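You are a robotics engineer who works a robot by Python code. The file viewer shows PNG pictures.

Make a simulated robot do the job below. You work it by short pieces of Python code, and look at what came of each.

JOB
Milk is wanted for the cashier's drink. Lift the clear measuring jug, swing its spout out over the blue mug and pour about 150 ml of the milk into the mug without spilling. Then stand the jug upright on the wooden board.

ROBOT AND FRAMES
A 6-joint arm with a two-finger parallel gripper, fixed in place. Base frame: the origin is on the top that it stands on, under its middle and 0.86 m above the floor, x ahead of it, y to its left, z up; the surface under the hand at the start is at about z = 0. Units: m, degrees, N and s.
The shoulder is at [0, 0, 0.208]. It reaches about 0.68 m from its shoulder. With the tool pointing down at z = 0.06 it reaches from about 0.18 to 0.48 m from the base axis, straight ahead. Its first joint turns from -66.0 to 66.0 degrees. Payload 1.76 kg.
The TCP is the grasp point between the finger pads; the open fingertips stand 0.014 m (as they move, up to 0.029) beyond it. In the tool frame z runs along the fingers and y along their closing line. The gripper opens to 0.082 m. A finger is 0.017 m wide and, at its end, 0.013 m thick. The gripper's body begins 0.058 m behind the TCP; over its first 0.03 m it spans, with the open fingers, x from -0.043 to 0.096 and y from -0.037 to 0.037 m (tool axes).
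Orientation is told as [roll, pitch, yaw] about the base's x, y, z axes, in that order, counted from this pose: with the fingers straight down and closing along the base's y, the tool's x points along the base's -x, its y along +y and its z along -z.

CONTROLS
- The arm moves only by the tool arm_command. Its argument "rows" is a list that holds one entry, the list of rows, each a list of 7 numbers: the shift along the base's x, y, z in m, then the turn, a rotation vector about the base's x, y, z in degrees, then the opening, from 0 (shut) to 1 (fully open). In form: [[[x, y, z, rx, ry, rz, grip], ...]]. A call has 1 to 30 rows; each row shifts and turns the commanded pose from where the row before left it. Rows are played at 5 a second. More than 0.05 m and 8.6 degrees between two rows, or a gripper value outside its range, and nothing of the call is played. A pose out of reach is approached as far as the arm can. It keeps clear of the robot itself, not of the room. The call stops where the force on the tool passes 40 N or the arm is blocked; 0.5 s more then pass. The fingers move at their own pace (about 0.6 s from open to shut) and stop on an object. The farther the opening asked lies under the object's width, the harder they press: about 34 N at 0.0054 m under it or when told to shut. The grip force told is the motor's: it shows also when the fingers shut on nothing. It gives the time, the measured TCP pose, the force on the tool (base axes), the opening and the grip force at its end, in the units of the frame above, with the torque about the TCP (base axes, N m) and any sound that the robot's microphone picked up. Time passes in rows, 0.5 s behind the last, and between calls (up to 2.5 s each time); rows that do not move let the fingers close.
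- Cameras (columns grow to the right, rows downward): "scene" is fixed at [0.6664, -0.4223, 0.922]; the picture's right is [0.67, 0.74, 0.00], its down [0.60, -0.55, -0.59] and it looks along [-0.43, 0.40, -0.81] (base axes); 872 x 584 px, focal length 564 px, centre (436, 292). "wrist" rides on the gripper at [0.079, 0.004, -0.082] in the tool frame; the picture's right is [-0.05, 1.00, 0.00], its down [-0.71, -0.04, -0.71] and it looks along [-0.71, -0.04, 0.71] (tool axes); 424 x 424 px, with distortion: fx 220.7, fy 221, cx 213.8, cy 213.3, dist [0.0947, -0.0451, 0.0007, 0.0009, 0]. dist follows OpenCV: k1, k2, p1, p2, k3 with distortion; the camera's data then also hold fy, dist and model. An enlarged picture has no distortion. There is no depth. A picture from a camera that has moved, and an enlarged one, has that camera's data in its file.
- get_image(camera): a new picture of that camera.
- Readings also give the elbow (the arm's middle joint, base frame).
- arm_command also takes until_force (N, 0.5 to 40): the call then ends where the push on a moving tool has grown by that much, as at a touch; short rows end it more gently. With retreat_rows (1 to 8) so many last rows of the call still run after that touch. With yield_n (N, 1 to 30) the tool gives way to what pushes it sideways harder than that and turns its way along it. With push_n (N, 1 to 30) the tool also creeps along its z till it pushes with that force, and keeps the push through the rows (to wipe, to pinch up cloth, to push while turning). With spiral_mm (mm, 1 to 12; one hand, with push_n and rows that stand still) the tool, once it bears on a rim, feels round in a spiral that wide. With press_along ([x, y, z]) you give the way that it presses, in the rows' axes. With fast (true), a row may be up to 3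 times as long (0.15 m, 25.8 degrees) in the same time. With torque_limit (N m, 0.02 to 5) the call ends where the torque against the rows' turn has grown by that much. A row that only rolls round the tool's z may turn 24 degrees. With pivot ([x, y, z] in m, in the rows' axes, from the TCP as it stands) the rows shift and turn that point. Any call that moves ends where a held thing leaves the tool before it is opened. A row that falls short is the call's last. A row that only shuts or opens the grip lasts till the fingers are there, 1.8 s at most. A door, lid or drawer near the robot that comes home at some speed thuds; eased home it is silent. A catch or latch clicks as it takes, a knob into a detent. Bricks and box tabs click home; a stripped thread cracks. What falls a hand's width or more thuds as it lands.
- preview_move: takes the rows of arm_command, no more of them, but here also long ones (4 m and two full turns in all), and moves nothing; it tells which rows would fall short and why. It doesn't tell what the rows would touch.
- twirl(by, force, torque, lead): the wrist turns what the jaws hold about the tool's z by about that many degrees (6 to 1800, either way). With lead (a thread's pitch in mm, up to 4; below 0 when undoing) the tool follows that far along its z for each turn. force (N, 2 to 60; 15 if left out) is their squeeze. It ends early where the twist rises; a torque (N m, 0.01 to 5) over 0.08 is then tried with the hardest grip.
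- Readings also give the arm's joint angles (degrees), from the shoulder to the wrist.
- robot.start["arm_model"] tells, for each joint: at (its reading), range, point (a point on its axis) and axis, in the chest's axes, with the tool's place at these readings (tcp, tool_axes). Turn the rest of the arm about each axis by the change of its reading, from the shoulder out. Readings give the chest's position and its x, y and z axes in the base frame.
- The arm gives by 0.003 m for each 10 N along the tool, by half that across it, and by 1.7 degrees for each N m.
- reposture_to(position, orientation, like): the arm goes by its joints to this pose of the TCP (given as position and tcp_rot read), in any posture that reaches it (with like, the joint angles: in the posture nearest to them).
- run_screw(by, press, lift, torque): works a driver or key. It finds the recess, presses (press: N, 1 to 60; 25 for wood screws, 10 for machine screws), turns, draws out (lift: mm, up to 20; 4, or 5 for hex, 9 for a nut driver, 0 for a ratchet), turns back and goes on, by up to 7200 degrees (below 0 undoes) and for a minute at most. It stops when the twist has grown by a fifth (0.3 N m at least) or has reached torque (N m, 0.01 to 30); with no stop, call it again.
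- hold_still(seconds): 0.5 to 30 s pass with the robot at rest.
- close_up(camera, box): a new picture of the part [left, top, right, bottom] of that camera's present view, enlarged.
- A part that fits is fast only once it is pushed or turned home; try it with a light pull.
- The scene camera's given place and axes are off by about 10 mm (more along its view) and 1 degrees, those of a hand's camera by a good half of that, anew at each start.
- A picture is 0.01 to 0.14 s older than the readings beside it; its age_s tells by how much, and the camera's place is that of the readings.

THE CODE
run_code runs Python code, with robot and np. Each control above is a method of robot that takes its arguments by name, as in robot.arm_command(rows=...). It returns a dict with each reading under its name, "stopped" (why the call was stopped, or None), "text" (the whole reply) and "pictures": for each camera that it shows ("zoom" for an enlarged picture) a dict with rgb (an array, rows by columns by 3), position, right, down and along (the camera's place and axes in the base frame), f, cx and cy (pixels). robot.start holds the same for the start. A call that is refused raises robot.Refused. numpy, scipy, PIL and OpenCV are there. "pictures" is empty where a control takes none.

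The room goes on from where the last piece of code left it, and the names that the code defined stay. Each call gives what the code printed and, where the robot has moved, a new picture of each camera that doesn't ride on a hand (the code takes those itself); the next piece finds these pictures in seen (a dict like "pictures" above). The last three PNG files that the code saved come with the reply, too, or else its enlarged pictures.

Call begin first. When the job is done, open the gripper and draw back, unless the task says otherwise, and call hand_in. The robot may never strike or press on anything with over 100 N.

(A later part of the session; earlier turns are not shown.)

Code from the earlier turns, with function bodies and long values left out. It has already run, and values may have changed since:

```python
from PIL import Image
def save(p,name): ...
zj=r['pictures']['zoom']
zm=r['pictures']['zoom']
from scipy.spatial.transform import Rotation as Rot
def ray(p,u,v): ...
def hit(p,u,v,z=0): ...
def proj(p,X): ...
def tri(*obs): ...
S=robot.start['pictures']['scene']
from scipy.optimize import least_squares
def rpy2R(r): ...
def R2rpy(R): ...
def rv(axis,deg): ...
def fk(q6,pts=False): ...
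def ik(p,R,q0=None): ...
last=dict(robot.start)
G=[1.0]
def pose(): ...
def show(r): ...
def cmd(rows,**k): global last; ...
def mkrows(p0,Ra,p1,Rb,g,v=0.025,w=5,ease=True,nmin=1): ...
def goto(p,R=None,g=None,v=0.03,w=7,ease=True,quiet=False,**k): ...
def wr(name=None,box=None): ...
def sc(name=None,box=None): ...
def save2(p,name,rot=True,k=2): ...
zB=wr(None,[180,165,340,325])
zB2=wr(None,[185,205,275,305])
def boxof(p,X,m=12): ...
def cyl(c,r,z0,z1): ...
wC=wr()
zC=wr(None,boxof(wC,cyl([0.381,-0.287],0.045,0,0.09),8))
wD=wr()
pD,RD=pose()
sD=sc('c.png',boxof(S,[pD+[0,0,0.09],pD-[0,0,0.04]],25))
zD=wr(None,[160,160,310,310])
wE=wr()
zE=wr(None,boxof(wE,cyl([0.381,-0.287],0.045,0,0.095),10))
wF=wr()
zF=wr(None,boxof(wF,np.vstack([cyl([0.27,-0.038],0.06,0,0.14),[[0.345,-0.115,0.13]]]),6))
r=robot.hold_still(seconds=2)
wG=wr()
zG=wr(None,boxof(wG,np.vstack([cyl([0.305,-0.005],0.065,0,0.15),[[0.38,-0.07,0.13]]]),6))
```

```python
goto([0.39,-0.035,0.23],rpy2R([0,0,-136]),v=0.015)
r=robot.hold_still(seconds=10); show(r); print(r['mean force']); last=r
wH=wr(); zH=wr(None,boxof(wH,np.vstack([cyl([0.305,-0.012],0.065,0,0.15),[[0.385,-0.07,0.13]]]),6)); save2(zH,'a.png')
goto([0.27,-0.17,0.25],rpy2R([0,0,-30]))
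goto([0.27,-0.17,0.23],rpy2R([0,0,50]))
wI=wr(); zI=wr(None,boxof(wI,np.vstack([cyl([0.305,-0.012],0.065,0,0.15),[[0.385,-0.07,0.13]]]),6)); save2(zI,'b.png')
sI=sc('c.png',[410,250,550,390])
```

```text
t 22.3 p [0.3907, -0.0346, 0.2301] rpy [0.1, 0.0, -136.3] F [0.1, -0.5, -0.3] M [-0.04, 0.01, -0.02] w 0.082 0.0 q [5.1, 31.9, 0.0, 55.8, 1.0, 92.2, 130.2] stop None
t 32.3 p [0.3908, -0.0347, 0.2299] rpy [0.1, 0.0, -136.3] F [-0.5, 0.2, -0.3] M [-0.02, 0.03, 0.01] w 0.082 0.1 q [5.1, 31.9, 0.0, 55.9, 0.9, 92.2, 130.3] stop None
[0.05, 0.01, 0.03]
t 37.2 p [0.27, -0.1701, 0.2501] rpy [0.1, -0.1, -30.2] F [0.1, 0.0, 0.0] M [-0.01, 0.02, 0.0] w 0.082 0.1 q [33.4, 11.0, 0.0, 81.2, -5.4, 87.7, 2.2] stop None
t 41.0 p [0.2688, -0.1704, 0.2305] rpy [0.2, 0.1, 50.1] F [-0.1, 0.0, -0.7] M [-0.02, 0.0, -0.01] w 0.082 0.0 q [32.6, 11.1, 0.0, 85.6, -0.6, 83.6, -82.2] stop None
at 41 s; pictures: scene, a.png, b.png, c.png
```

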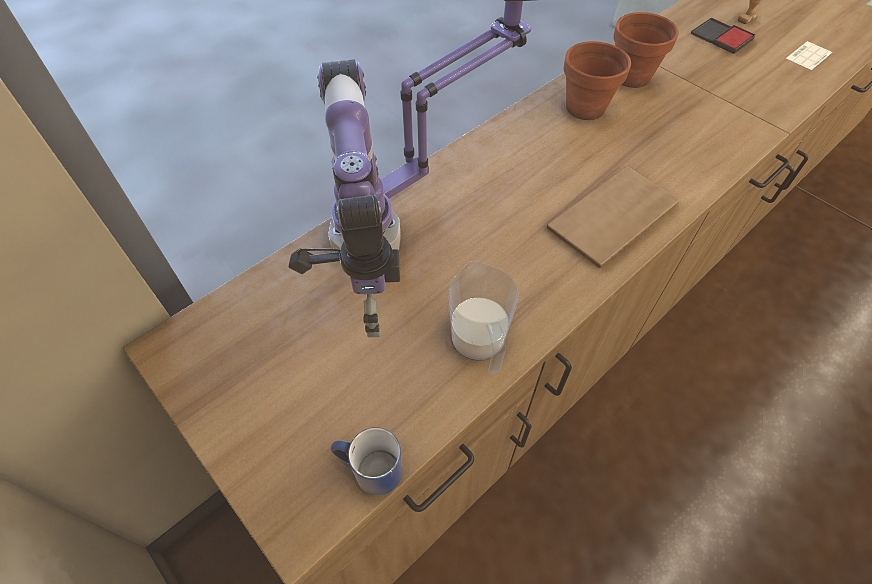

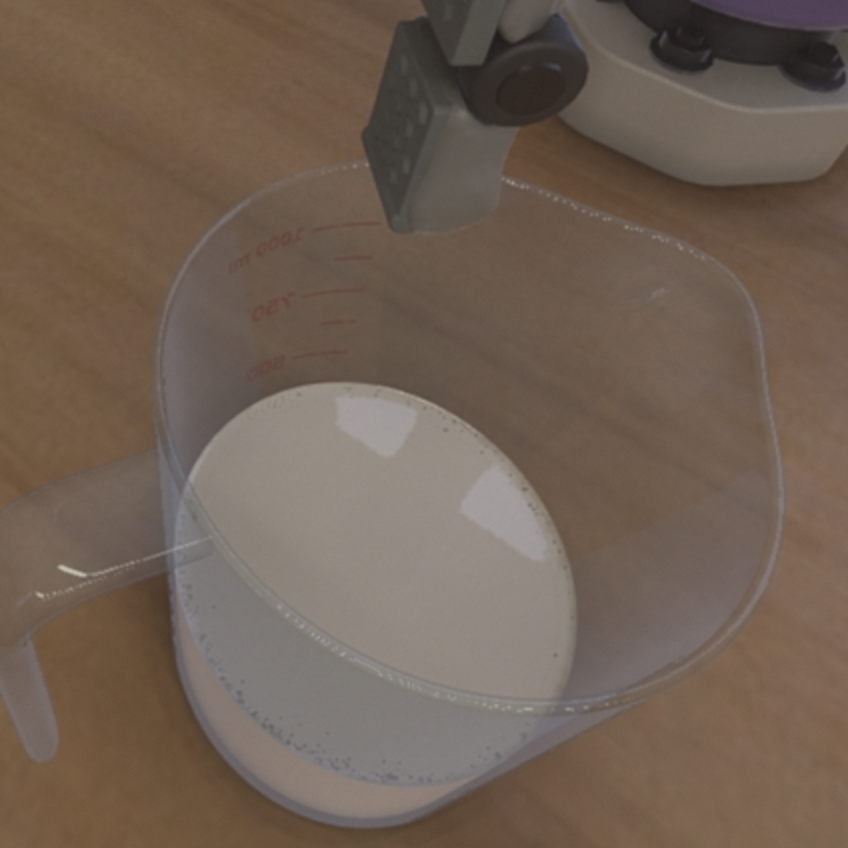

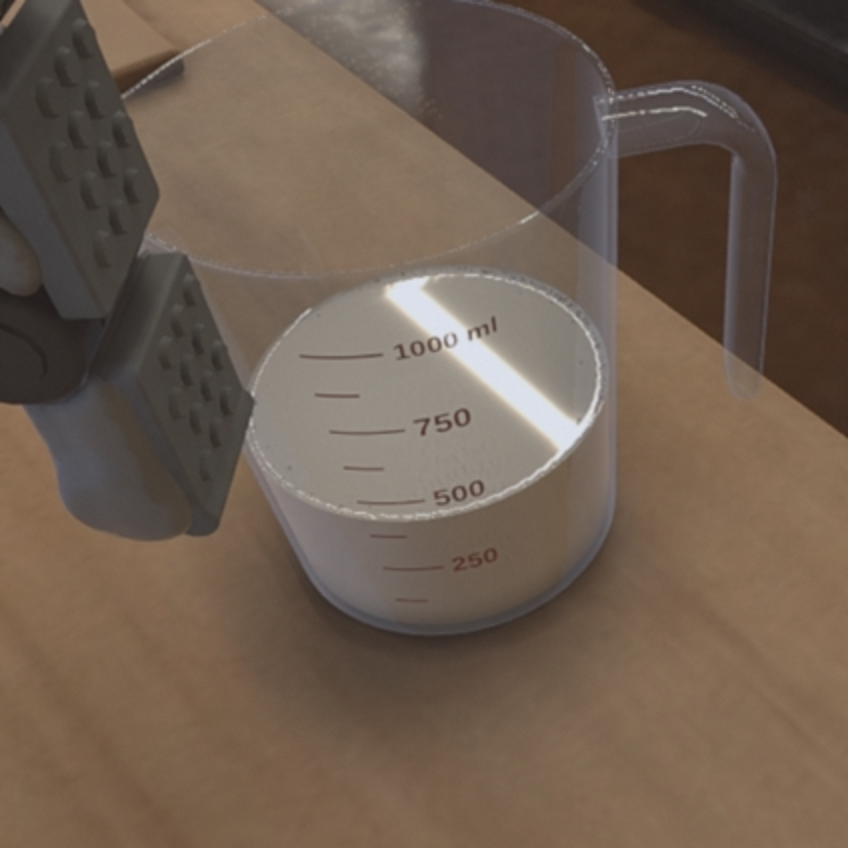

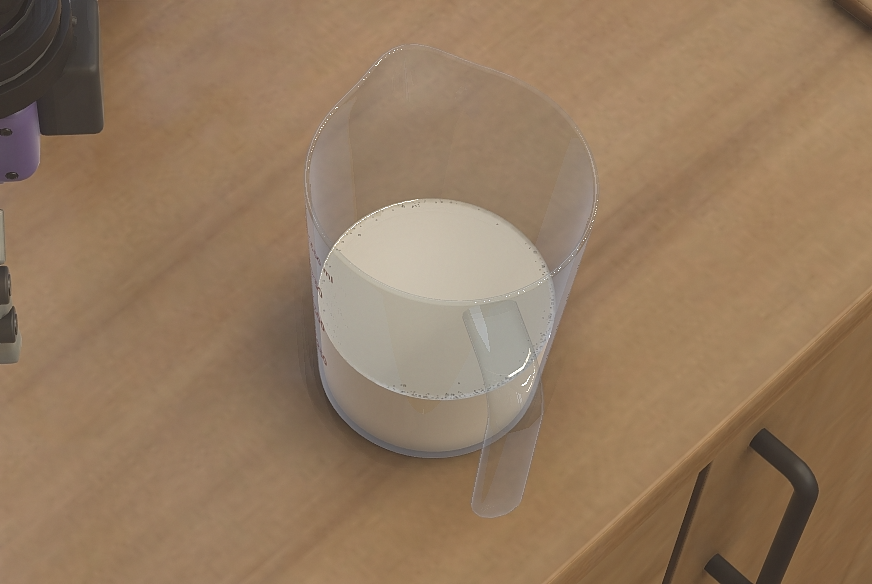

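```python
def U(pts): return [(423-(a-.5)/2,423-(b-.5)/2) for a,b in pts]
WC=robot.start['pictures']['wrist']
def corr(p,x):
    q=dict(p); A=np.array([p['right'],p['down'],p['along']]).T
    isS=np.allclose(p['position'],S['position'],atol=1e-3)
    d=x[:6] if isS else x[6:12]
    A2=A@Rot.from_rotvec(np.radians(d[3:])).as_matrix()
    q['position']=p['position']+A@d[:3]; q['right'],q['down'],q['along']=A2.T
    return q
print([ (np.array(z['along'])@np.array(w_['along'])) for z,w_ in ((zH,wH),(zI,wI))])
circ={ # name: list of (picture, points)
'rim2':[(sI,[(306,180),(315,222),(345,262),(400,291),(460,301),(520,291),(565,262),(592,222),(597,185),(585,140)]),
        (zH,U([(158,350),(165,430),(200,510),(270,597),(370,665),(470,700),(560,710),(650,690),(730,635),(183,265),(240,203),(310,171),(360,162)])),
        (zI,U([(140,235),(230,268),(310,276),(420,263),(520,222),(590,165),(614,110),(595,60),(540,17),(200,45)]))],
'base2':[(sI,[(321,385),(335,415),(370,443),(440,458),(530,405)]),(zH,U([(175,650),(200,720),(260,790),(350,826),(420,818)])),(zI,U([(310,580),(370,622),(440,635),(510,620),(580,575),(615,510)]))],
'milk2':[(sI,[(319,300),(335,245),(380,208),(430,199),(490,211),(535,248),(555,300),(340,357),(390,391),(440,400)]),
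        (zH,U([(175,535),(195,470),(260,402),(340,382),(420,398),(500,455),(560,550),(577,630),(410,786),(320,765),(240,705)])),
        (zI,U([(248,420),(280,485),(390,520),(480,507),(570,455),(607,375),(570,305),(470,268),(380,278),(300,320)]))],
'rim1':[(zj,[(272,195),(285,250),(340,298),(418,315),(500,298),(548,255),(565,205),(550,150),(285,143)]),(zB,U([(100,318),(200,320),(330,303),(445,267),(530,208),(562,150),(535,95),(450,55),(320,41),(200,52)]))],
'base1':[(zj,[(305,385),(325,430),(370,460),(460,460),(505,428),(522,385)]),(zB,U([(200,720),(260,775),(350,796),(450,778),(520,730),(556,670)]))],
'milk1':[(zj,[(296,315),(320,250),(370,217),(420,210),(480,226),(520,268),(534,315),(320,372),(370,404),(470,402),(515,365)]),(zB,U([(160,480),(230,417),(370,382),(480,405),(551,490),(510,575),(420,632),(290,655)]))],
'mug':[(zm,[(335,270),(350,205),(398,155),(460,137),(527,153),(570,202),(581,255),(564,316),(516,360),(450,381),(388,362),(350,322)]),
       (zC,U([(89,140),(110,70),(120,222),(200,272),(310,291),(410,275),(490,235),(545,175),(555,120),(520,42)])),
       (zE,U([(21,225),(45,140),(130,62),(270,29),(380,50),(455,108),(486,190),(465,268),(390,340),(300,375),(225,382),(130,362),(55,305)]))],
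'tea':[(zm,[(378,345),(390,305),(420,268),(480,245),(530,256),(567,288)]),(zE,U([(190,367),(235,338),(295,326),(360,340)]))]}
ptsH=U([(314,229),(302,295),(364,290),(293,357),(347,352),(335,260),(372,257),(322,324),(356,322)])
ptsI=U([(382,354),(404,430),(330,432),(424,500),(358,502),(359,396),(315,395),(384,469),(344,467)])
names=['x2','y2','x1','y1','H','Rt','Rb','hm','Rm','mx','my','mH','mR','tz','tR']
x0=np.r_[np.zeros(12),[0.305,0.0,0.27,-0.038,0.14,0.058,0.05,0.055,0.052,0.381,-0.287,0.09,0.038,0.03,0.035]]
def circs(x):
    d=dict(zip(names,x[12:]))
    return {'rim2':(d['x2'],d['y2'],d['H'],d['Rt']),'base2':(d['x2'],d['y2'],0.001,d['Rb']),'milk2':(d['x2'],d['y2'],d['hm'],d['Rm']),
    'rim1':(d['x1'],d['y1'],d['H'],d['Rt']),'base1':(d['x1'],d['y1'],0.001,d['Rb']),'milk1':(d['x1'],d['y1'],d['hm'],d['Rm']),
    'mug':(d['mx'],d['my'],d['mH'],d['mR']),'tea':(d['mx'],d['my'],d['tz'],d['tR'])}
def res(x,v=False):
    out=[];C=circs(x)
    for k,L in circ.items():
        cx,cy,z,R=C[k]
        for p,pts in L:
            q=corr(p,x); e=[(np.hypot(*(hit(q,u,v_,z)[:2]-[cx,cy]))-R)*1000 for u,v_ in pts]; out+=list(np.array(e)/0.7)
            if v: print(k,np.round(e,1))
    for a,b in zip(ptsH,ptsI):
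        X,e=tri((corr(zH,x),*a),(corr(zI,x),*b)); out.append(e[0]*2000/0.7)
        if v: print(X,np.hypot(X[0]-x[12],X[1]-x[13]),round(e[0]*2000,2))
    out+=list(x[:12]/np.array([.007,.007,.012,.7,.7,.7,.004,.004,.006,.4,.4,.4]))
    return np.array(out)
sol=least_squares(res,x0,x_scale=np.r_[[.01]*3,[1]*3,[.01]*3,[1]*3,[.01]*15],loss='soft_l1'); X=sol.x
res(X,True); print(X[:6],X[6:12]); print(dict(zip(names,X[12:].round(4))))
print(np.sqrt(np.diag(np.linalg.inv(sol.jac.T@sol.jac))))
```

```text
[np.float64(0.99993474), np.float64(0.9999684500000001)]
rim2 [-0.2  0.5  0.7 -0.4 -0.4  0.2  0.2  0.5  0.2  0.2]
rim2 [-0.4 -0.2 -0.2  0.1  0.1  0.1  0.4  0.1 -0.2 -0.2 -0.2 -0.6 -0.9]
rim2 [ 1.2  0.2  0.3  0.4 -0.5 -0.6 -0.2 -1.  -0.2 -0.4]
base2 [0.6 1.7 1.2 0.8 1. ]
base2 [-0.2 -0.5 -0.3 -0.3 -0. ]
base2 [ 0.4 -0.7 -0.1 -0.3 -0.1  0.1]
milk2 [-0.3 -0.6  0.1 -0.3  0.5  0.2  0.7  1.3  1.1  0.8]
milk2 [ 0.2 -0.4  0.   0.5  0.5 -0.8 -0.9  0.4  0.   0.  -0.1]
milk2 [-0.6  0.1 -0.3 -0.2  0.1 -0.4 -1.4 -0.4  0.2 -0.3]
rim1 [ 0.3  1.3  0.4 -0.9  0.2  0.2  0.1 -1.2  0.7]
rim1 [ 0.2 -0.4 -0.5 -0.1 -0.5  0.4  1.   1.2  0.3 -0.6]
base1 [-0.7 -0.5 -1.2 -0.8 -0.1 -0.3]
base1 [ 0.2 -1.  -0.3  1.   0.9  1. ]
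milk1 [ 0.4  0.3  0.6  0.7  1.1 -0.3  0.4  0.4 -0.3  0.2 -0.4]
milk1 [-2.4 -0.2  0.3 -0.6  0.5 -0.5 -0.7 -0.5]
mug [-0.6 -0.2  0.1 -0.   0.3 -0.1 -0.1  0.3 -0.6  0.1 -0.4 -0.7]
mug [-0.7 -1.   0.4  0.4  0.5  0.4  0.5  0.9  0.4 -0.4]
mug [ 0.4  0.7  1.1  0.4  0.1 -0.5 -0.2 -0.1 -0.2 -0.3 -0.3 -0.2 -0.3]
tea [ 0.1 -0.2 -0.1 -0.  -0.1  0.3]
tea [-0.2  0.6  0.3 -1. ]
[ 0.2969 -0.0415  0.1218] 0.0585712743786994 0.03
[ 0.2978 -0.0403  0.0956] 0.056998607024912995 0.14
[ 0.2849 -0.0285  0.095 ] 0.05672785875161545 0.03
[ 0.2987 -0.0385  0.0676] 0.05496985976748486 0.09
[ 0.2865 -0.0275  0.0671] 0.05484526728883976 0.18
[ 0.2914 -0.0361  0.1083] 0.05747413117709692 0.24
[ 0.2841 -0.0292  0.1084] 0.05772202320948662 0.2
[ 0.2925 -0.0348  0.0811] 0.055695552093878616 0.04
[ 0.2857 -0.0278  0.0813] 0.055628171591668905 0.07
[ 0.0009 -0.0002 -0.0057 -1.0578  0.496   0.2594] [-0.0086 -0.0043 -0.0043  0.0287 -0.1902 -0.3448]
{'x2': np.float64(0.3285), 'y2': np.float64(0.0077), 'x1': np.float64(0.2903), 'y1': np.float64(-0.0436), 'H': np.float64(0.1453), 'Rt': np.float64(0.0589), 'Rb': np.float64(0.0499), 'hm': np.float64(0.0556), 'Rm': np.float64(0.0513), 'mx': np.float64(0.3996), 'my': np.float64(-0.2939), 'mH': np.float64(0.0952), 'mR': np.float64(0.0381), 'tz': np.float64(0.0076), 'tR': np.float64(0.0338)}
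[0.0025 0.0031 0.0035 0.1738 0.1616 0.1558 0.0015 0.0009 0.0014 0.1147
 0.3498 0.364  0.0009 0.0004 0.0008 0.0005 0.001  0.0003 0.0003 0.0008
 0.0002 0.0005 0.0006 0.0011 0.0002 0.0018 0.0006]
at 41 s; pictures: none, as the robot has not moved
```

```python
def V(pts): return [((a-.5)/2,(b-.5)/2) for a,b in pts]
def hitplane(p,u,v,P,n):
    o,d=ray(p,u,v); return o+d*((P-o)@n)/(d@n)
q=corr(zD,X)
for nm,pt in dict(tipL=(280,88),tipR=(484,76),padendL=(258,205),padendR=(518,195),midtopL=(260,270),midtopR=(526,258),midbotL=(245,430),midbotR=(558,420),knL=(160,242),knR=(625,222),kn2L=(121,470),kn2R=(695,452)).items():
    P=hitplane(q,*V([pt])[0],pD+RD[:,0]*0.0085,RD[:,0]); print(nm,RD.T@(P-pD))
# scene check of finger tips
q=corr(sD,X); print(proj(q,[pD+RD@np.array([-0.0085,s*0.01025,0.029]) for s in (-1,1)]), proj(sD,[pD+RD@np.array([-0.0085,s*0.01025,0.029]) for s in (-1,1)]))
JC=np.array([X[12],X[13],0]); H=X[16]
qs,qh,qi=corr(sI,X),corr(zH,X),corr(zI,X)
print('handle tip',tri((qs,490,515),(qh,*U([(42,757)])[0]),(qi,*U([(745,397)])[0])))
for q,pts in ((qs,[(315,140),(335,108),(360,82),(385,53),(397,46),(408,44),(425,46),(450,54),(490,70),(530,87),(560,108)]),(qh,U([(520,180),(600,212),(690,245),(735,275),(750,295),(760,330),(768,400),(782,490),(775,560)]))):
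    for u,v in pts:
        P=hit(q,u,v,H)-JC; print(round(np.degrees(np.arctan2(P[1],P[0])),1),round(np.hypot(*P[:2]),4),end=' | ')
    print()
print('spout tip',tri((qs,403,45),(qh,*U([(742,283)])[0])))
for u,v in [(462,313),(516,301),(487,385),(537,368)]:
    print(hit(qs,u,v,0.138)-JC)
```

```text
tipL [ 0.0085 -0.0133  0.028 ]
tipR [0.0085 0.0082 0.0288]
padendL [ 0.0085 -0.015   0.0091]
padendR [0.0085 0.0096 0.0094]
midtopL [ 0.0085 -0.0145  0.0002]
midtopR [0.0085 0.0094 0.0007]
midbotL [ 0.0085 -0.015  -0.0183]
midbotR [ 0.0085  0.0098 -0.0181]
knL [ 0.0085 -0.0239  0.0043]
knR [0.0085 0.0189 0.0051]
kn2L [ 0.0085 -0.0245 -0.022 ]
kn2R [ 0.0085  0.0197 -0.0216]
[[397.7112 387.3589]
 [481.5073 378.5738]] [[425.0087 451.989 ]
 [509.4801 443.5907]]
handle tip (array([ 0.4116, -0.035 ,  0.022 ]), [0.0039211319289801875, 0.003198907472567274, 0.0016123716003637043])
-151.9 0.0578 | -170.2 0.058 | 173.2 0.0602 | 158.1 0.0685 | 153.1 0.0704 | 149.1 0.0703 | 143.5 0.0682 | 134.6 0.0636 | 118.0 0.0583 | 99.8 0.0581 | 84.1 0.0588 | 
-167.5 0.0586 | 174.8 0.0601 | 159.1 0.068 | 150.8 0.0704 | 146.5 0.0696 | 139.6 0.0659 | 125.1 0.0595 | 106.6 0.0584 | 92.5 0.0587 | 
spout tip (array([0.2652, 0.0441, 0.1421]), [0.00029517611657947396, 0.00029517611657943])
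[ 0.0449 -0.039   0.138 ]
[ 0.0555 -0.0194  0.138 ]
[ 0.0741 -0.0553  0.138 ]
[ 0.082  -0.0356  0.138 ]
at 41 s; pictures: none, as the robot has not moved
```

```python
pairs=[((280,88),(484,76)),((258,205),(518,195)),((260,270),(526,258)),((245,430),(558,420)),((160,242),(625,222)),((121,470),(695,452))]
def res2(x):
    out=list(res(x)); q=corr(zD,x)
    for i,(a,b) in enumerate(pairs):
        A,B=[RD.T@(hitplane(q,*V([t])[0],pD+RD[:,0]*0.0085,RD[:,0])-pD) for t in (a,b)]
        out+=[(A[1]+B[1])/2/0.0005,(A[2]-B[2])/0.0007]
        if i==0: out+=[((A[2]+B[2])/2-0.0285)/0.001]
    out+=list((proj(corr(sD,x),pD+RD@np.array([-0.0085,0,0.0285]))[0]-[429.5,376.5])/3)
    return np.array(out)
sol=least_squares(res2,X,x_scale=np.r_[[.01]*3,[1]*3,[.01]*3,[1]*3,[.01]*15],loss='soft_l1'); X=sol.x
print(X[:6],X[6:12]); print({k:float(v) for k,v in zip(names,X[12:].round(4))}); print(np.sqrt(np.mean(sol.fun**2)),sol.fun[-15:].round(1))
JC=np.array([X[12],X[13],0]); H=X[16]; MUG=np.array([X[21],X[22],X[23]])
qs,qh,qi=corr(sI,X),corr(zH,X),corr(zI,X)
AZ=-30.2; hd=np.array([np.cos(np.radians(AZ)),np.sin(np.radians(AZ)),0]); ht=np.cross([0,0,1],hd)
for u,v in [(462,313),(516,301),(487,385),(537,368)]:
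    P=hit(qs,u,v,0.138)-JC; print(P@hd,P@ht)
for nm,pt,off in [('top far',(650,86),.008),('under near',(660,150),-.008),('outer',(775,200),0.004),('inner',(732,200),-0.004),('outer low',(764,360),.004),('inner low',(726,360),-.004),('tip',(745,400),-.008)]:
    P=hitplane(qi,*U([pt])[0],JC+ht*off,ht)-JC; print(nm,round(P@hd,4),round(P[2],4))
J1=np.array([X[14],X[15],0]); qb=corr(zB2,X); qj=corr(zj,X)
P=hit(qj,421,325,0.138)-J1; a1=np.arctan2(P[1],P[0]); print(np.degrees(a1)); hd1=np.array([np.cos(a1),np.sin(a1),0]); ht1=np.cross([0,0,1],hd1)
for nm,pt,off in [('top far',(470,90),.008),('under near',(470,208),-.008),('under near',(560,202),-.008),('outer',(712,270),0.00),('inner',(633,270),-0.00),('outer low',(672,660),.0),('inner low',(604,660),-.0),('tip',(636,732),-.008)]:
    P=hitplane(qb,*U([pt])[0],J1+ht1*off,ht1)-J1; print(nm,round(P@hd1,4),round(P[2],4))
```

```text
[ 0.0003  0.0015 -0.0075 -1.0141  0.6219  0.5302] [-0.0042 -0.0046 -0.0048  0.0051 -1.1609  0.4777]
{'x2': 0.3309, 'y2': 0.0077, 'x1': 0.2922, 'y1': -0.0434, 'H': 0.1452, 'Rt': 0.059, 'Rb': 0.0501, 'hm': 0.0554, 'Rm': 0.0513, 'mx': 0.4002, 'my': -0.2946, 'mH': 0.0946, 'mR': 0.0383, 'tz': 0.0069, 'tR': 0.0339}
0.8478459195522628 [-0.3 -0.3  0.1 -0.4  0.5 -0.1 -0.  -0.3  0.3 -0.2  0.3 -0.   0.4  2.6
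  0.7]
0.058507008992125166 -0.011403585303283231
0.05793023568381321 0.010902770029427307
0.09196009854195267 -0.010960083242130913
0.08902627307342639 0.01004379929637242
top far 0.0698 0.138
under near 0.0688 0.1294
outer 0.1029 0.099
inner 0.0885 0.1074
outer low 0.1011 0.0371
inner low 0.0869 0.0479
tip 0.092 0.0333
-42.78588716291344
top far 0.0687 0.1377
under near 0.067 0.1294
under near 0.0787 0.1296
outer 0.1013 0.1136
inner 0.0901 0.1143
outer low 0.0993 0.041
inner low 0.0878 0.0422
tip 0.0923 0.0328
at 41 s; pictures: none, as the robot has not moved
```

```python
def dirv(a): return np.array([np.cos(np.radians(a)),np.sin(np.radians(a)),0])
def jugR(psi,th):
    s=dirv(psi); t=np.cross([0,0,1],s); return rv(t,th)@np.array([s,t,[0,0,1]]).T
def grasp(lam,r,z):
    l=np.radians(lam); zt=np.array([-np.sin(l),0,-np.cos(l)]); xt=np.array([-np.cos(l),0,np.sin(l)])
    return np.array([-r,0,z]),np.array([xt,np.cross(zt,xt),zt]).T
LIP=np.array([0.0700,0,0.1445])
# volume model
zs=np.arange(0.00325,0.145,0.0005); gx,gy=np.meshgrid(np.arange(-0.07,0.075,0.001),np.arange(-0.06,0.061,0.001))
rr=np.hypot(gx,gy); aa=np.degrees(np.abs(np.arctan2(gy,gx)))
PTS=[]
for z in zs:
    Rin=0.0482+(0.0572-0.0482)*z/0.145+0.0115*np.exp(-(aa/17)**2)*np.clip((z-0.11)/0.035,0,1)**1.5
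    m=rr<Rin; PTS.append(np.c_[gx[m],gy[m],np.full(m.sum(),z)])
PTS=np.vstack(PTS); dV=0.001*0.001*0.0005*1e6
for h in (0.0554,0.0672,0.0953,0.1218): print(h,(PTS[:,2]<h).sum()*dV)
def Vret(th):
    n=np.array([-np.sin(np.radians(th)),0,np.cos(np.radians(th))]); return ((PTS-LIP)@n<0).sum()*dV
print([(t,round(Vret(t))) for t in range(48,72,2)])
for lam in (10,14,18):
    gp,gR=grasp(lam,0.093,0.107)
    Rj=jugR(149.8,0); q,e=ik(JC+Rj@gp,Rj@gR,np.array([5,30,70,0,60,-150])); print('lam',lam,'grasp',q.round(0),round(e,1))
    for psi in (135,120,105):
        for th in (50,56,64):
            Rj=jugR(psi,th); L=MUG+[0,0,0.022]-0.010*dirv(psi)
            q,e=ik(L+Rj@(gp-LIP),Rj@gR,np.array([38,50,40,0,20,-150])); print('  ',psi,th,q.round(0),round(e,1))
    for c in ((0.305,0.41),(0.305,0.44)):
        Rj=jugR(55,0); q,e=ik(np.array([*c,0.02])+Rj@gp,Rj@gR,np.array([-55,50,40,0,80,0])); print('   place',c,q.round(0),round(e,1))
qS=corr(S,X)
print('board',[hit(qS,*q,0.01) for q in [(548,225),(629,166),(679,201),(600,264)]])
print('table',[hit(qS,*q,0) for q in [(125,347),(290,575),(540,365),(787,134),(330,220)]])
print('floor',[hit(qS,*q,-0.86) for q in [(148,547),(218,492),(168,583)]])
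```

```text
0.0554 412.7325
0.0672 510.396
0.0953 764.2225
0.1218 1016.0035
[(48, 527), (50, 480), (52, 432), (54, 384), (56, 337), (58, 292), (60, 250), (62, 210), (64, 173), (66, 139), (68, 108), (70, 81)]
lam 10 grasp [   2.   33.   83.    8.   55. -159.] 0.0
   135 50 [  37.   61.   31.    5.   27. -172.] 24.3
   135 56 [  34.   52.   49.    9.   12. -172.] 20.9
   135 64 [  33.   45.   64.   13.   -3. -172.] 14.7
   120 50 [  34.   59.   37.   22.   22. -172.] 20.7
   120 56 [  31.   54.   46.   26.   13. -172.] 12.4
   120 64 [  29.   49.   57.   30.    3. -172.] 0.5
   105 50 [  31.   61.   34.   38.   24. -172.] 21.8
   105 56 [  29.   58.   39.   42.   17. -172.] 13.5
   105 64 [  26.   56.   44.   47.    9. -172.] 1.8
   place (0.305, 0.41) [-52.  54.  42.  -8.  93.   5.] 0.0
   place (0.305, 0.44) [-55.  71.  12.   0. 107.   0.] 4.8
lam 14 grasp [   1.   31.   88.   10.   49. -159.] 0.0
   135 50 [  35.   58.   40.    7.   17. -172.] 22.7
   135 56 [  34.   51.   54.   11.    4. -172.] 18.7
   135 64 [  32.   45.   67.   14.  -10. -172.] 12.0
   120 50 [  33.   58.   40.   24.   16. -172.] 16.2
   120 56 [  31.   54.   48.   27.    8. -172.] 7.8
   120 64 [  29.   49.   60.   31.   -4. -170.] 0.0
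   105 50 [  31.   61.   35.   39.   19. -172.] 17.1
   105 56 [  28.   60.   39.   43.   13. -172.] 8.9
   105 64 [  25.   57.   46.   48.    4. -170.] 0.0
   place (0.305, 0.41) [-53.  62.  28.  -2. 103.   0.] 0.0
   place (0.305, 0.44) [-55.  71.  12.   0. 108.   0.] 14.1
lam 18 grasp [  -0.   29.   92.   12.   43. -159.] 0.0
   135 50 [  34.   57.   46.    9.    9. -172.] 20.7
   135 56 [  33.   51.   57.   12.   -3. -172.] 16.2
   135 64 [  32.   46.   69.   14.  -16. -172.] 9.3
   120 50 [  32.   58.   43.   25.   11. -172.] 11.7
   120 56 [  30.   55.   50.   28.    3. -172.] 3.3
   120 64 [  29.   50.   62.   32.  -10. -169.] 0.0
   105 50 [  30.   63.   36.   41.   15. -172.] 12.6
   105 56 [  28.   61.   39.   45.    9. -172.] 4.4
   105 64 [  25.   57.   48.   49.   -2. -168.] 0.0
   place (0.305, 0.41) [-53.  71.  12.  -1. 114.  -0.] 5.3
   place (0.305, 0.44) [-55.  71.  12.   0. 110.   0.] 23.3
board [array([0.2433, 0.3133, 0.01  ]), array([0.2534, 0.5947, 0.01  ]), array([0.3973, 0.5829, 0.01  ]), array([0.3859, 0.3096, 0.01  ])]
table [array([-0.1052, -0.4916,  0.    ]), array([ 0.4265, -0.4892,  0.    ]), array([0.4516, 0.0474, 0.    ]), array([0.4502, 0.9911, 0.    ]), array([-0.0986, -0.0181,  0.    ])]
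floor [array([-0.1466, -0.8084, -0.86  ]), array([-0.145 , -0.5762, -0.86  ]), array([-0.0199, -0.8118, -0.86  ])]
at 41 s; pictures: none, as the robot has not moved
```

```python
from PIL import ImageDraw
gp,gR=grasp(12,0.093,0.108)
PSI0=149.8; Rj=jugR(PSI0,0); Pg=JC+Rj@gp; Rg=Rj@gR
print(Pg,R2rpy(Rg))
def jugwire():
    a=np.radians(np.linspace(-180,180,145)); R=0.059+0.0115*np.exp(-(np.degrees(a)/19)**2)
    L=[np.c_[R*np.cos(a),R*np.sin(a),0.1452+0*a],np.c_[0.0501*np.cos(a),0.0501*np.sin(a),0.001+0*a]]
    c=np.array([(0.058,0.1338),(0.079,0.1338),(0.088,0.131),(0.094,0.124),(0.0957,0.115),(0.0935,0.034)])
    for t in (-0.011,0.011): L.append(np.c_[-c[:,0],np.full(len(c),t),c[:,1]])
    return L
def mugwire():
    a=np.radians(np.linspace(-180,180,73)); return [MUG+np.c_[0.0383*np.cos(a),0.0383*np.sin(a),0*a]]
def overlay(p,name,wires,rot=False,k=None):
    q=corr(p,X); im=Image.fromarray(p['rgb']); k=k or (2 if im.width<500 else 1)
    im=im.resize((im.width*k,im.height*k),Image.BICUBIC); d=ImageDraw.Draw(im)
    for w_ in wires:
        if len(w_)<20: w_=np.vstack([np.linspace(a,b,6) for a,b in zip(w_[:-1],w_[1:])]) if len(w_)>1 else w_
        ok=(w_-q['position'])@q['along']>0.02
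        for u,v in (proj(q,w_[ok])+.5)*k-.5: d.ellipse([u-1,v-1,u+1,v+1],fill=(0,255,0))
    if rot: im=im.rotate(180)
    im.save(name)
def jw(pj,Rj): return [pj+w_@Rj.T for w_ in jugwire()]
goto([0.34,-0.10,0.24],rpy2R([0,0,110]),g=0.6)
goto(Pg+[0,0,0.10],Rg)
r=cmd([[0,0,0,0,0,0,G[0]]]*2); show(r)
w1=wr(); overlay(w1,'a.png',jw(JC,Rj),rot=True)
z1=wr(None,boxof(w1,np.vstack(jw(JC,Rj)),18)); overlay(z1,'b.png',jw(JC,Rj),rot=True)
s1=sc(None,[410,250,550,390]); overlay(s1,'c.png',jw(JC,Rj))
```

```text
[ 0.4112 -0.0391  0.108 ] [  0.   12.  149.8]
t 44.1 p [0.3397, -0.1004, 0.2405] rpy [0.0, -0.2, 109.9] F [0.6, 0.2, 0.6] M [0.0, 0.03, -0.04] w 0.0491 0.1 q [17.6, 20.9, 0.0, 70.0, -7.0, 89.2, -120.5] stop None
t 46.4 p [0.4108, -0.0392, 0.2075] rpy [-0.1, 12.2, 150.1] F [-0.2, -0.1, -0.1] M [0.0, 0.02, 0.04] w 0.0491 0.0 q [0.1, 27.0, 0.0, 69.6, 19.4, 71.6, -169.2] stop None
t 46.9 p [0.4107, -0.0393, 0.2077] rpy [-0.1, 12.2, 150.0] F [0.1, -0.3, -0.9] M [-0.01, 0.03, 0.02] w 0.0491 0.1 q [0.2, 27.0, 0.0, 69.7, 19.3, 71.6, -169.1] stop None
at 47 s; pictures: scene, a.png, b.png, c.png
```

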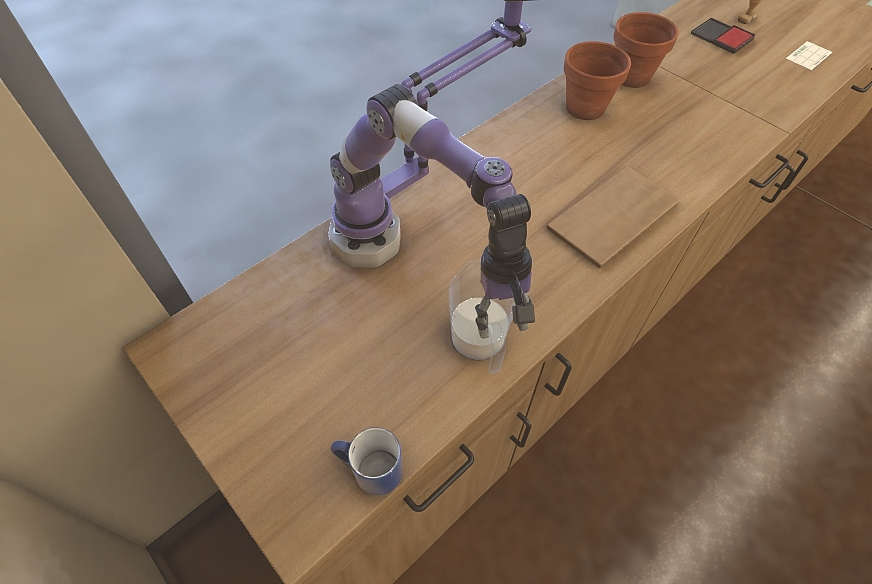

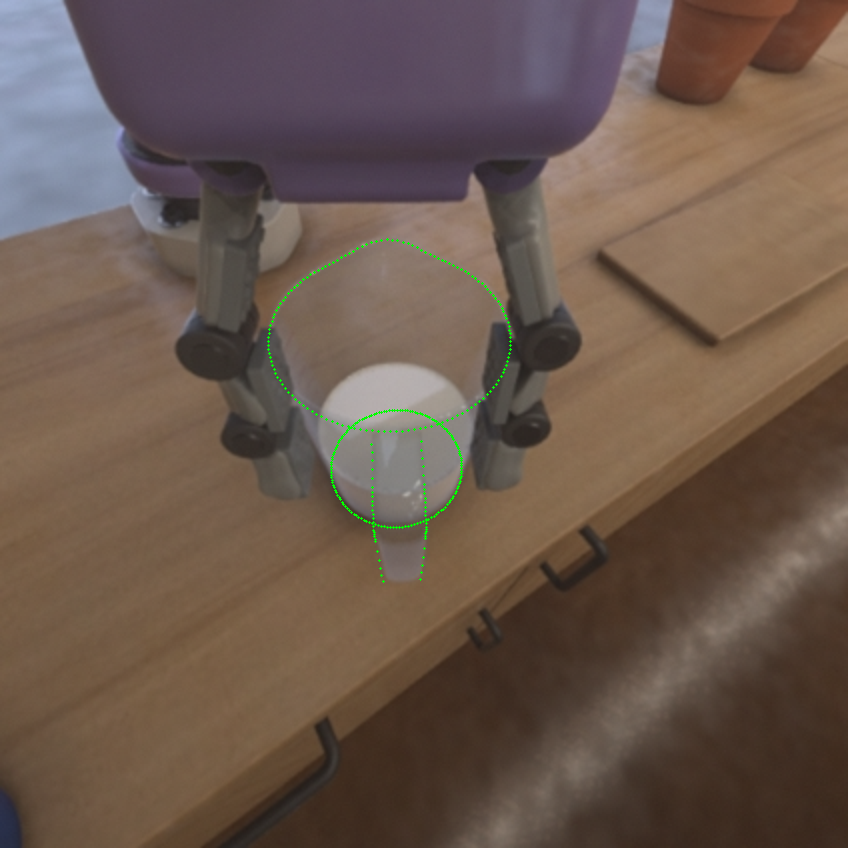

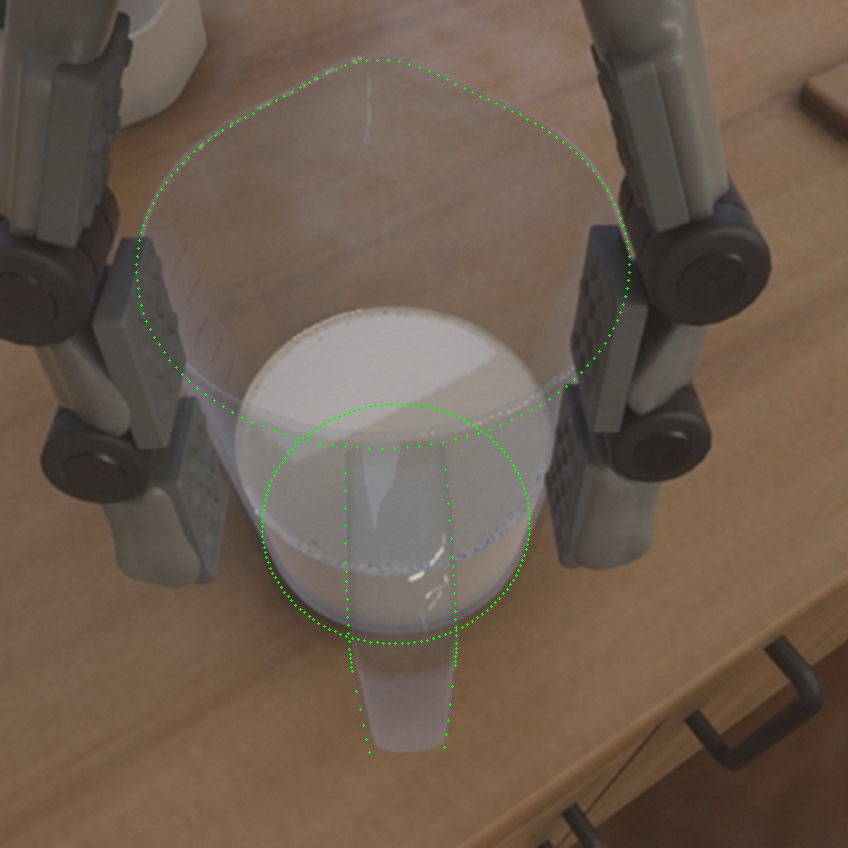

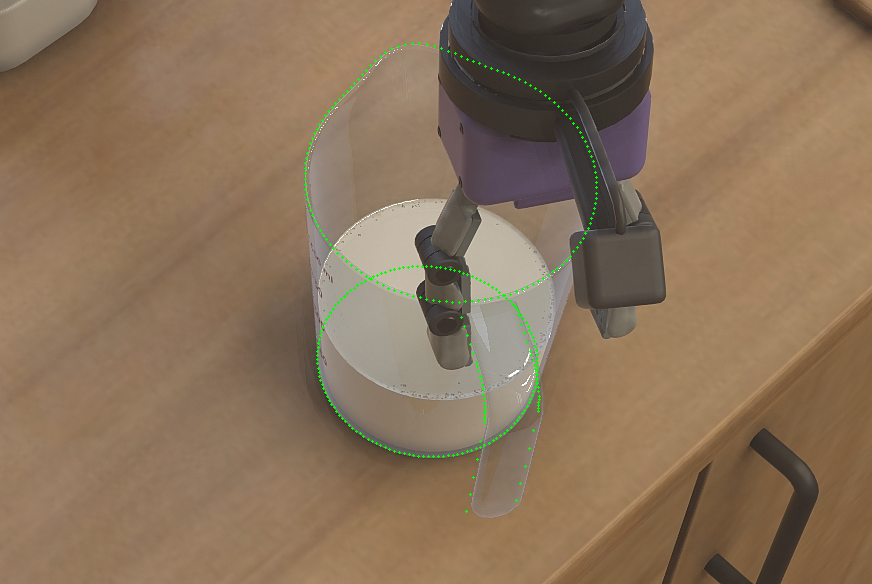

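```python
r=robot.hold_still(seconds=15); last=r; print(r['mean force'],r['moment']); F0=np.array(r['mean force'])
JC=JC+0.0012*dirv(PSI0); Pg=JC+Rj@gp
goto(Pg+[0,0,0.05],Rg,v=0.012,until_force=4)
w2=wr(); overlay(w2,'a.png',jw(JC,Rj),rot=True)
r=goto(Pg,Rg,v=0.01,until_force=3)
r=cmd([[0,0,0,0,0,0,G[0]]]*2); show(r)
w3=wr(); overlay(w3,'b.png',jw(JC,Rj),rot=True)
s3=sc('c.png',[440,290,550,400])
```

```text
[-0.06, 0.01, 0.09] [-0.01, -0.04, -0.02]
t 64.4 p [0.4123, -0.0382, 0.1585] rpy [-0.1, 12.3, 150.0] F [0.2, 0.5, -0.4] M [-0.04, 0.02, -0.02] w 0.0491 0.1 q [1.0, 28.5, 0.0, 78.9, 12.2, 61.3, -162.2] stop None
t 67.0 p [0.4088, -0.0386, 0.1067] rpy [-0.3, 11.8, 149.6] F [-0.6, 0.5, 0.4] M [-0.02, -0.01, -0.01] w 0.0491 0.1 q [1.6, 31.9, 0.0, 85.7, 8.9, 51.6, -158.7] stop None
t 67.4 p [0.4088, -0.0386, 0.107] rpy [-0.3, 11.9, 149.6] F [-0.4, -1.1, 0.5] M [0.01, 0.03, -0.01] w 0.0491 0.1 q [1.5, 31.8, 0.0, 85.7, 9.0, 51.6, -158.7] stop None
at 67 s; pictures: scene, a.png, b.png, c.png
```

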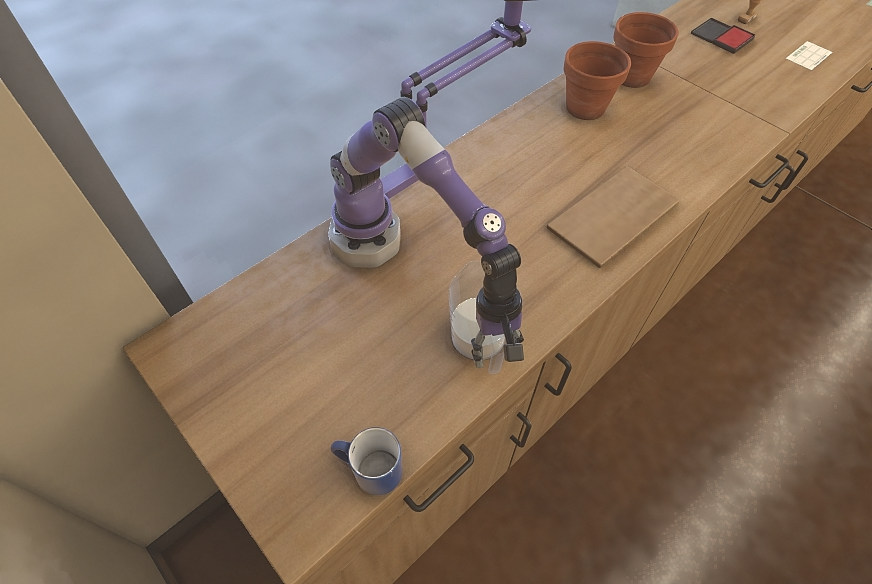

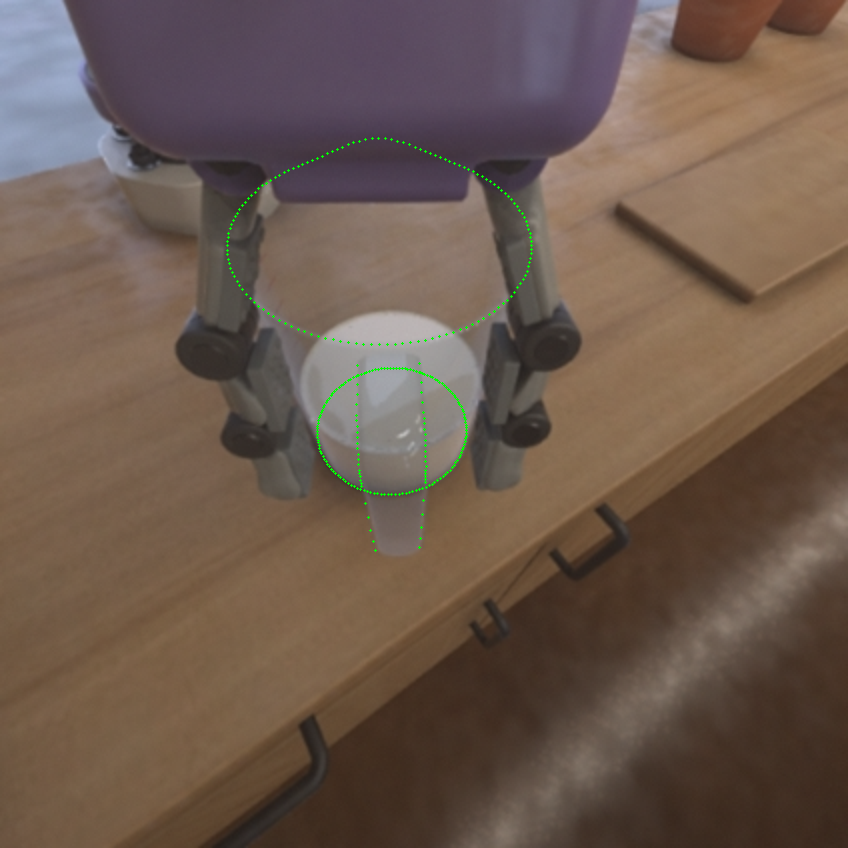

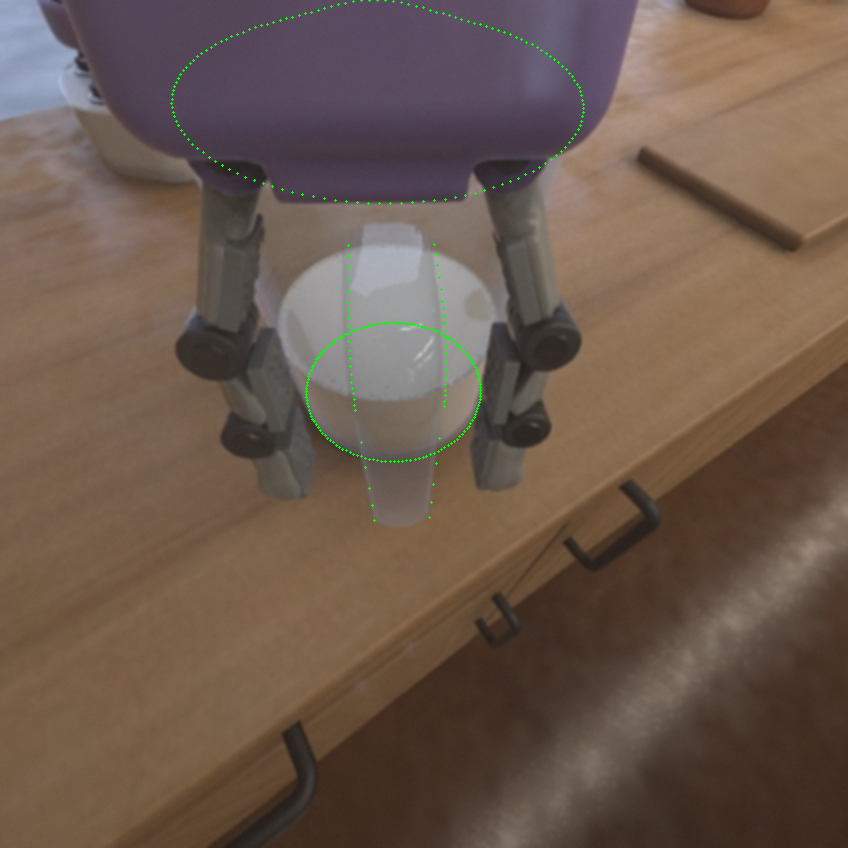

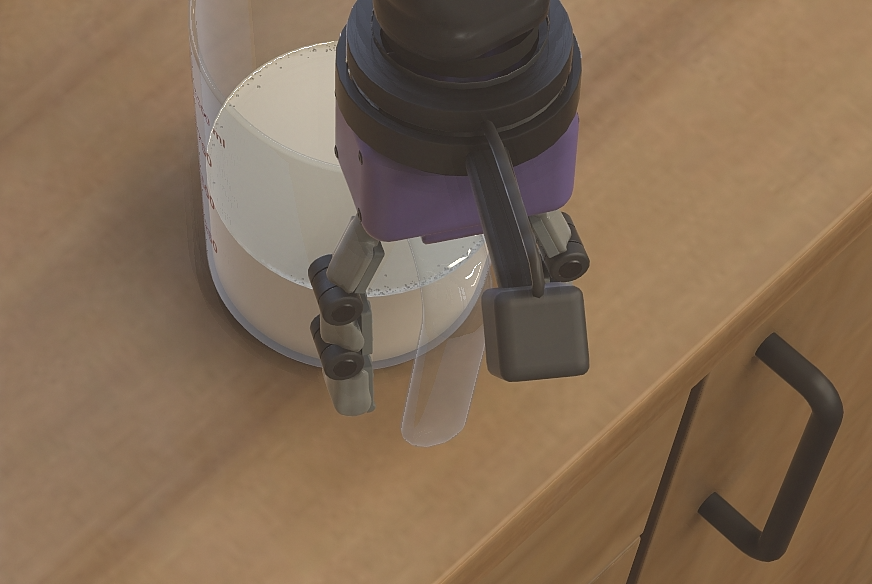

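```python
goto(Pg+[0,0,-0.0003],Rg,v=0.005)
r=cmd([[0,0,0,0,0,0,g] for g in (0.5,0.42,0.36,0.31,0.27,0.23,0.2,0.1,0.0,0.0,0.0)]); G[0]=0.0; show(r)
r=robot.hold_still(seconds=3); last=r; show(r); print(r['mean force'])
pG,RGm=pose()
REFBOX=[165,135,295,265]
w4=wr(); overlay(w4,'a.png',jw(JC,Rj),rot=True)
zRef=wr(None,REFBOX); save2(zRef,'b.png')
s4=sc(None,[410,250,550,390]); overlay(s4,'c.png',jw(JC,Rj))
```

```text
t 68.0 p [0.4101, -0.0371, 0.1084] rpy [0.3, 11.7, 149.7] F [0.0, 0.3, -0.4] M [0.0, -0.02, 0.03] w 0.0491 0.0 q [1.2, 32.3, 0.0, 84.7, 9.9, 52.5, -159.2] stop None
t 71.4 p [0.4101, -0.0371, 0.1085] rpy [0.3, 11.9, 149.7] F [-0.7, 0.3, 0.0] M [-0.02, -0.02, -0.01] w 0.022 33.5 q [1.2, 32.3, 0.0, 84.7, 9.9, 52.4, -159.2] stop None
t 74.4 p [0.4101, -0.0371, 0.1085] rpy [0.3, 11.9, 149.7] F [-0.1, -1.1, -0.9] M [0.0, 0.0, -0.01] w 0.022 33.7 q [1.2, 32.3, 0.0, 84.7, 9.9, 52.4, -159.2] stop None
[0.15, -0.09, 0.14]
at 74 s; pictures: scene, a.png, b.png, c.png
```

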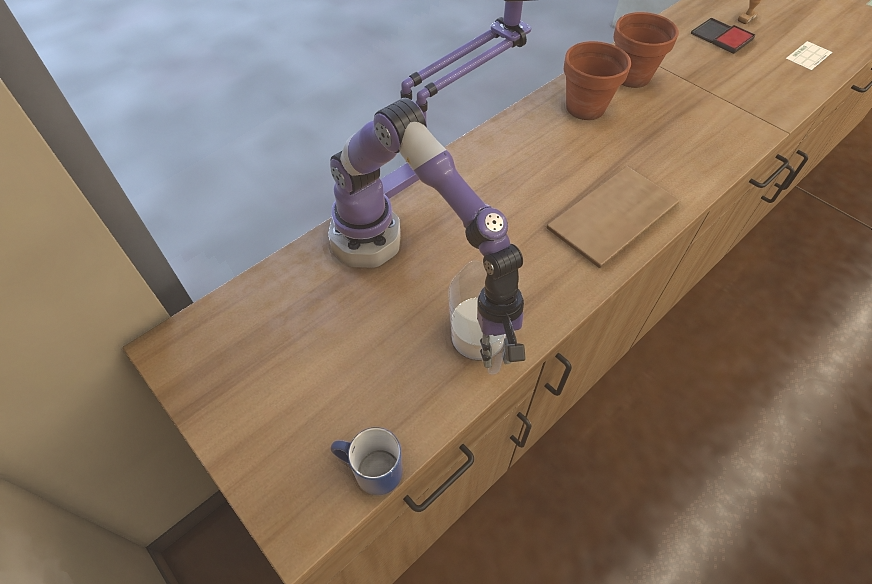

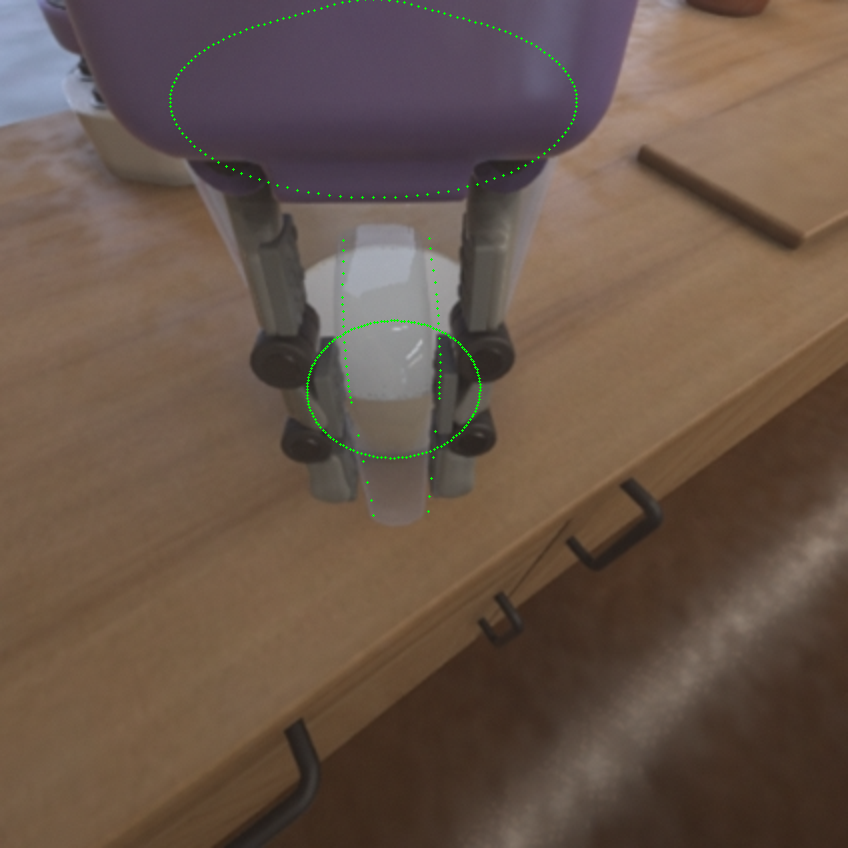

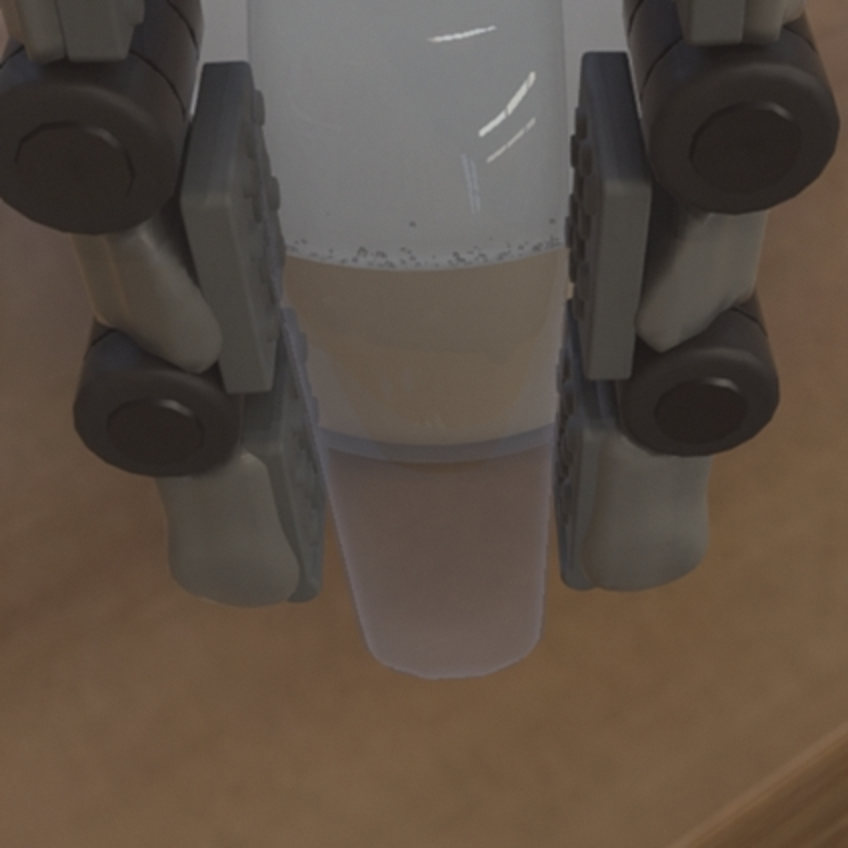

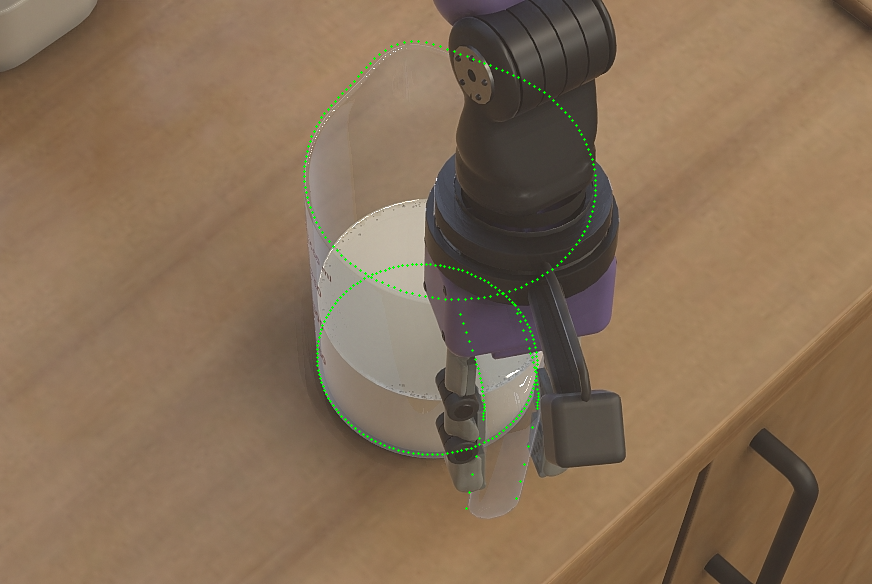

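```python
JC=JC-0.0006*dirv(PSI0)
gp=Rj.T@(pG-JC); gR=Rj.T@RGm; print(gp)
def jugpose():
    p,R=pose(); Rj_=R@gR.T; return p-Rj_@gp,Rj_
def jstate():
    pj,Rj_=jugpose(); u=Rj_[:,2]; s=Rj_[:,0]; t=Rj_[:,1]
    psi=np.degrees(np.arctan2(t[1],t[0]))-90
    th=np.degrees(np.arctan2(-s[2],u[2])); psi=(psi+180)%360-180
    print('jug base',pj,'psi %.1f tilt %.2f side %.2f'%(psi,th,np.degrees(np.arcsin(t[2]))),'lip',pj+Rj_@LIP)
    return th
def hold(s,pr=True):
    global last
    r=robot.hold_still(seconds=s); last=r
    if pr: print('hold',s,'F',r['mean force'],'M',r['moment'],'w',r['gripper_width'])
    return np.array(r['mean force'])
r=cmd([[0,0,d,0,0,0,0] for d in (0.0005,0.001,0.001,0.0015,0.002,0.002,0.003,0.003,0.003,0.002,0.001)]); show(r)
z5=wr(None,REFBOX); save2(z5,'a.png')
hold(8); jstate()
z6=wr(None,REFBOX); save2(z6,'b.png')
s4=sc(None,[410,250,550,390]); overlay(s4,'c.png',jw(*jugpose()))
```

```text
[-0.0916 -0.0011  0.1085]
t 76.9 p [0.411, -0.0386, 0.1281] rpy [0.3, 12.0, 149.7] F [-0.5, 0.9, -3.8] M [-0.01, -0.09, -0.02] w 0.022 32.9 q [1.1, 30.4, 0.0, 82.9, 10.9, 56.0, -160.3] stop None
hold 8 F [-0.24, 0.27, -2.54] M [0.02, 0.0, -0.01] w 0.022
jug base [0.3313 0.0064 0.0198] psi 149.8 tilt -0.00 side 0.00 lip [0.2708 0.0416 0.1643]
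at 85 s; pictures: scene, a.png, b.png, c.png
```

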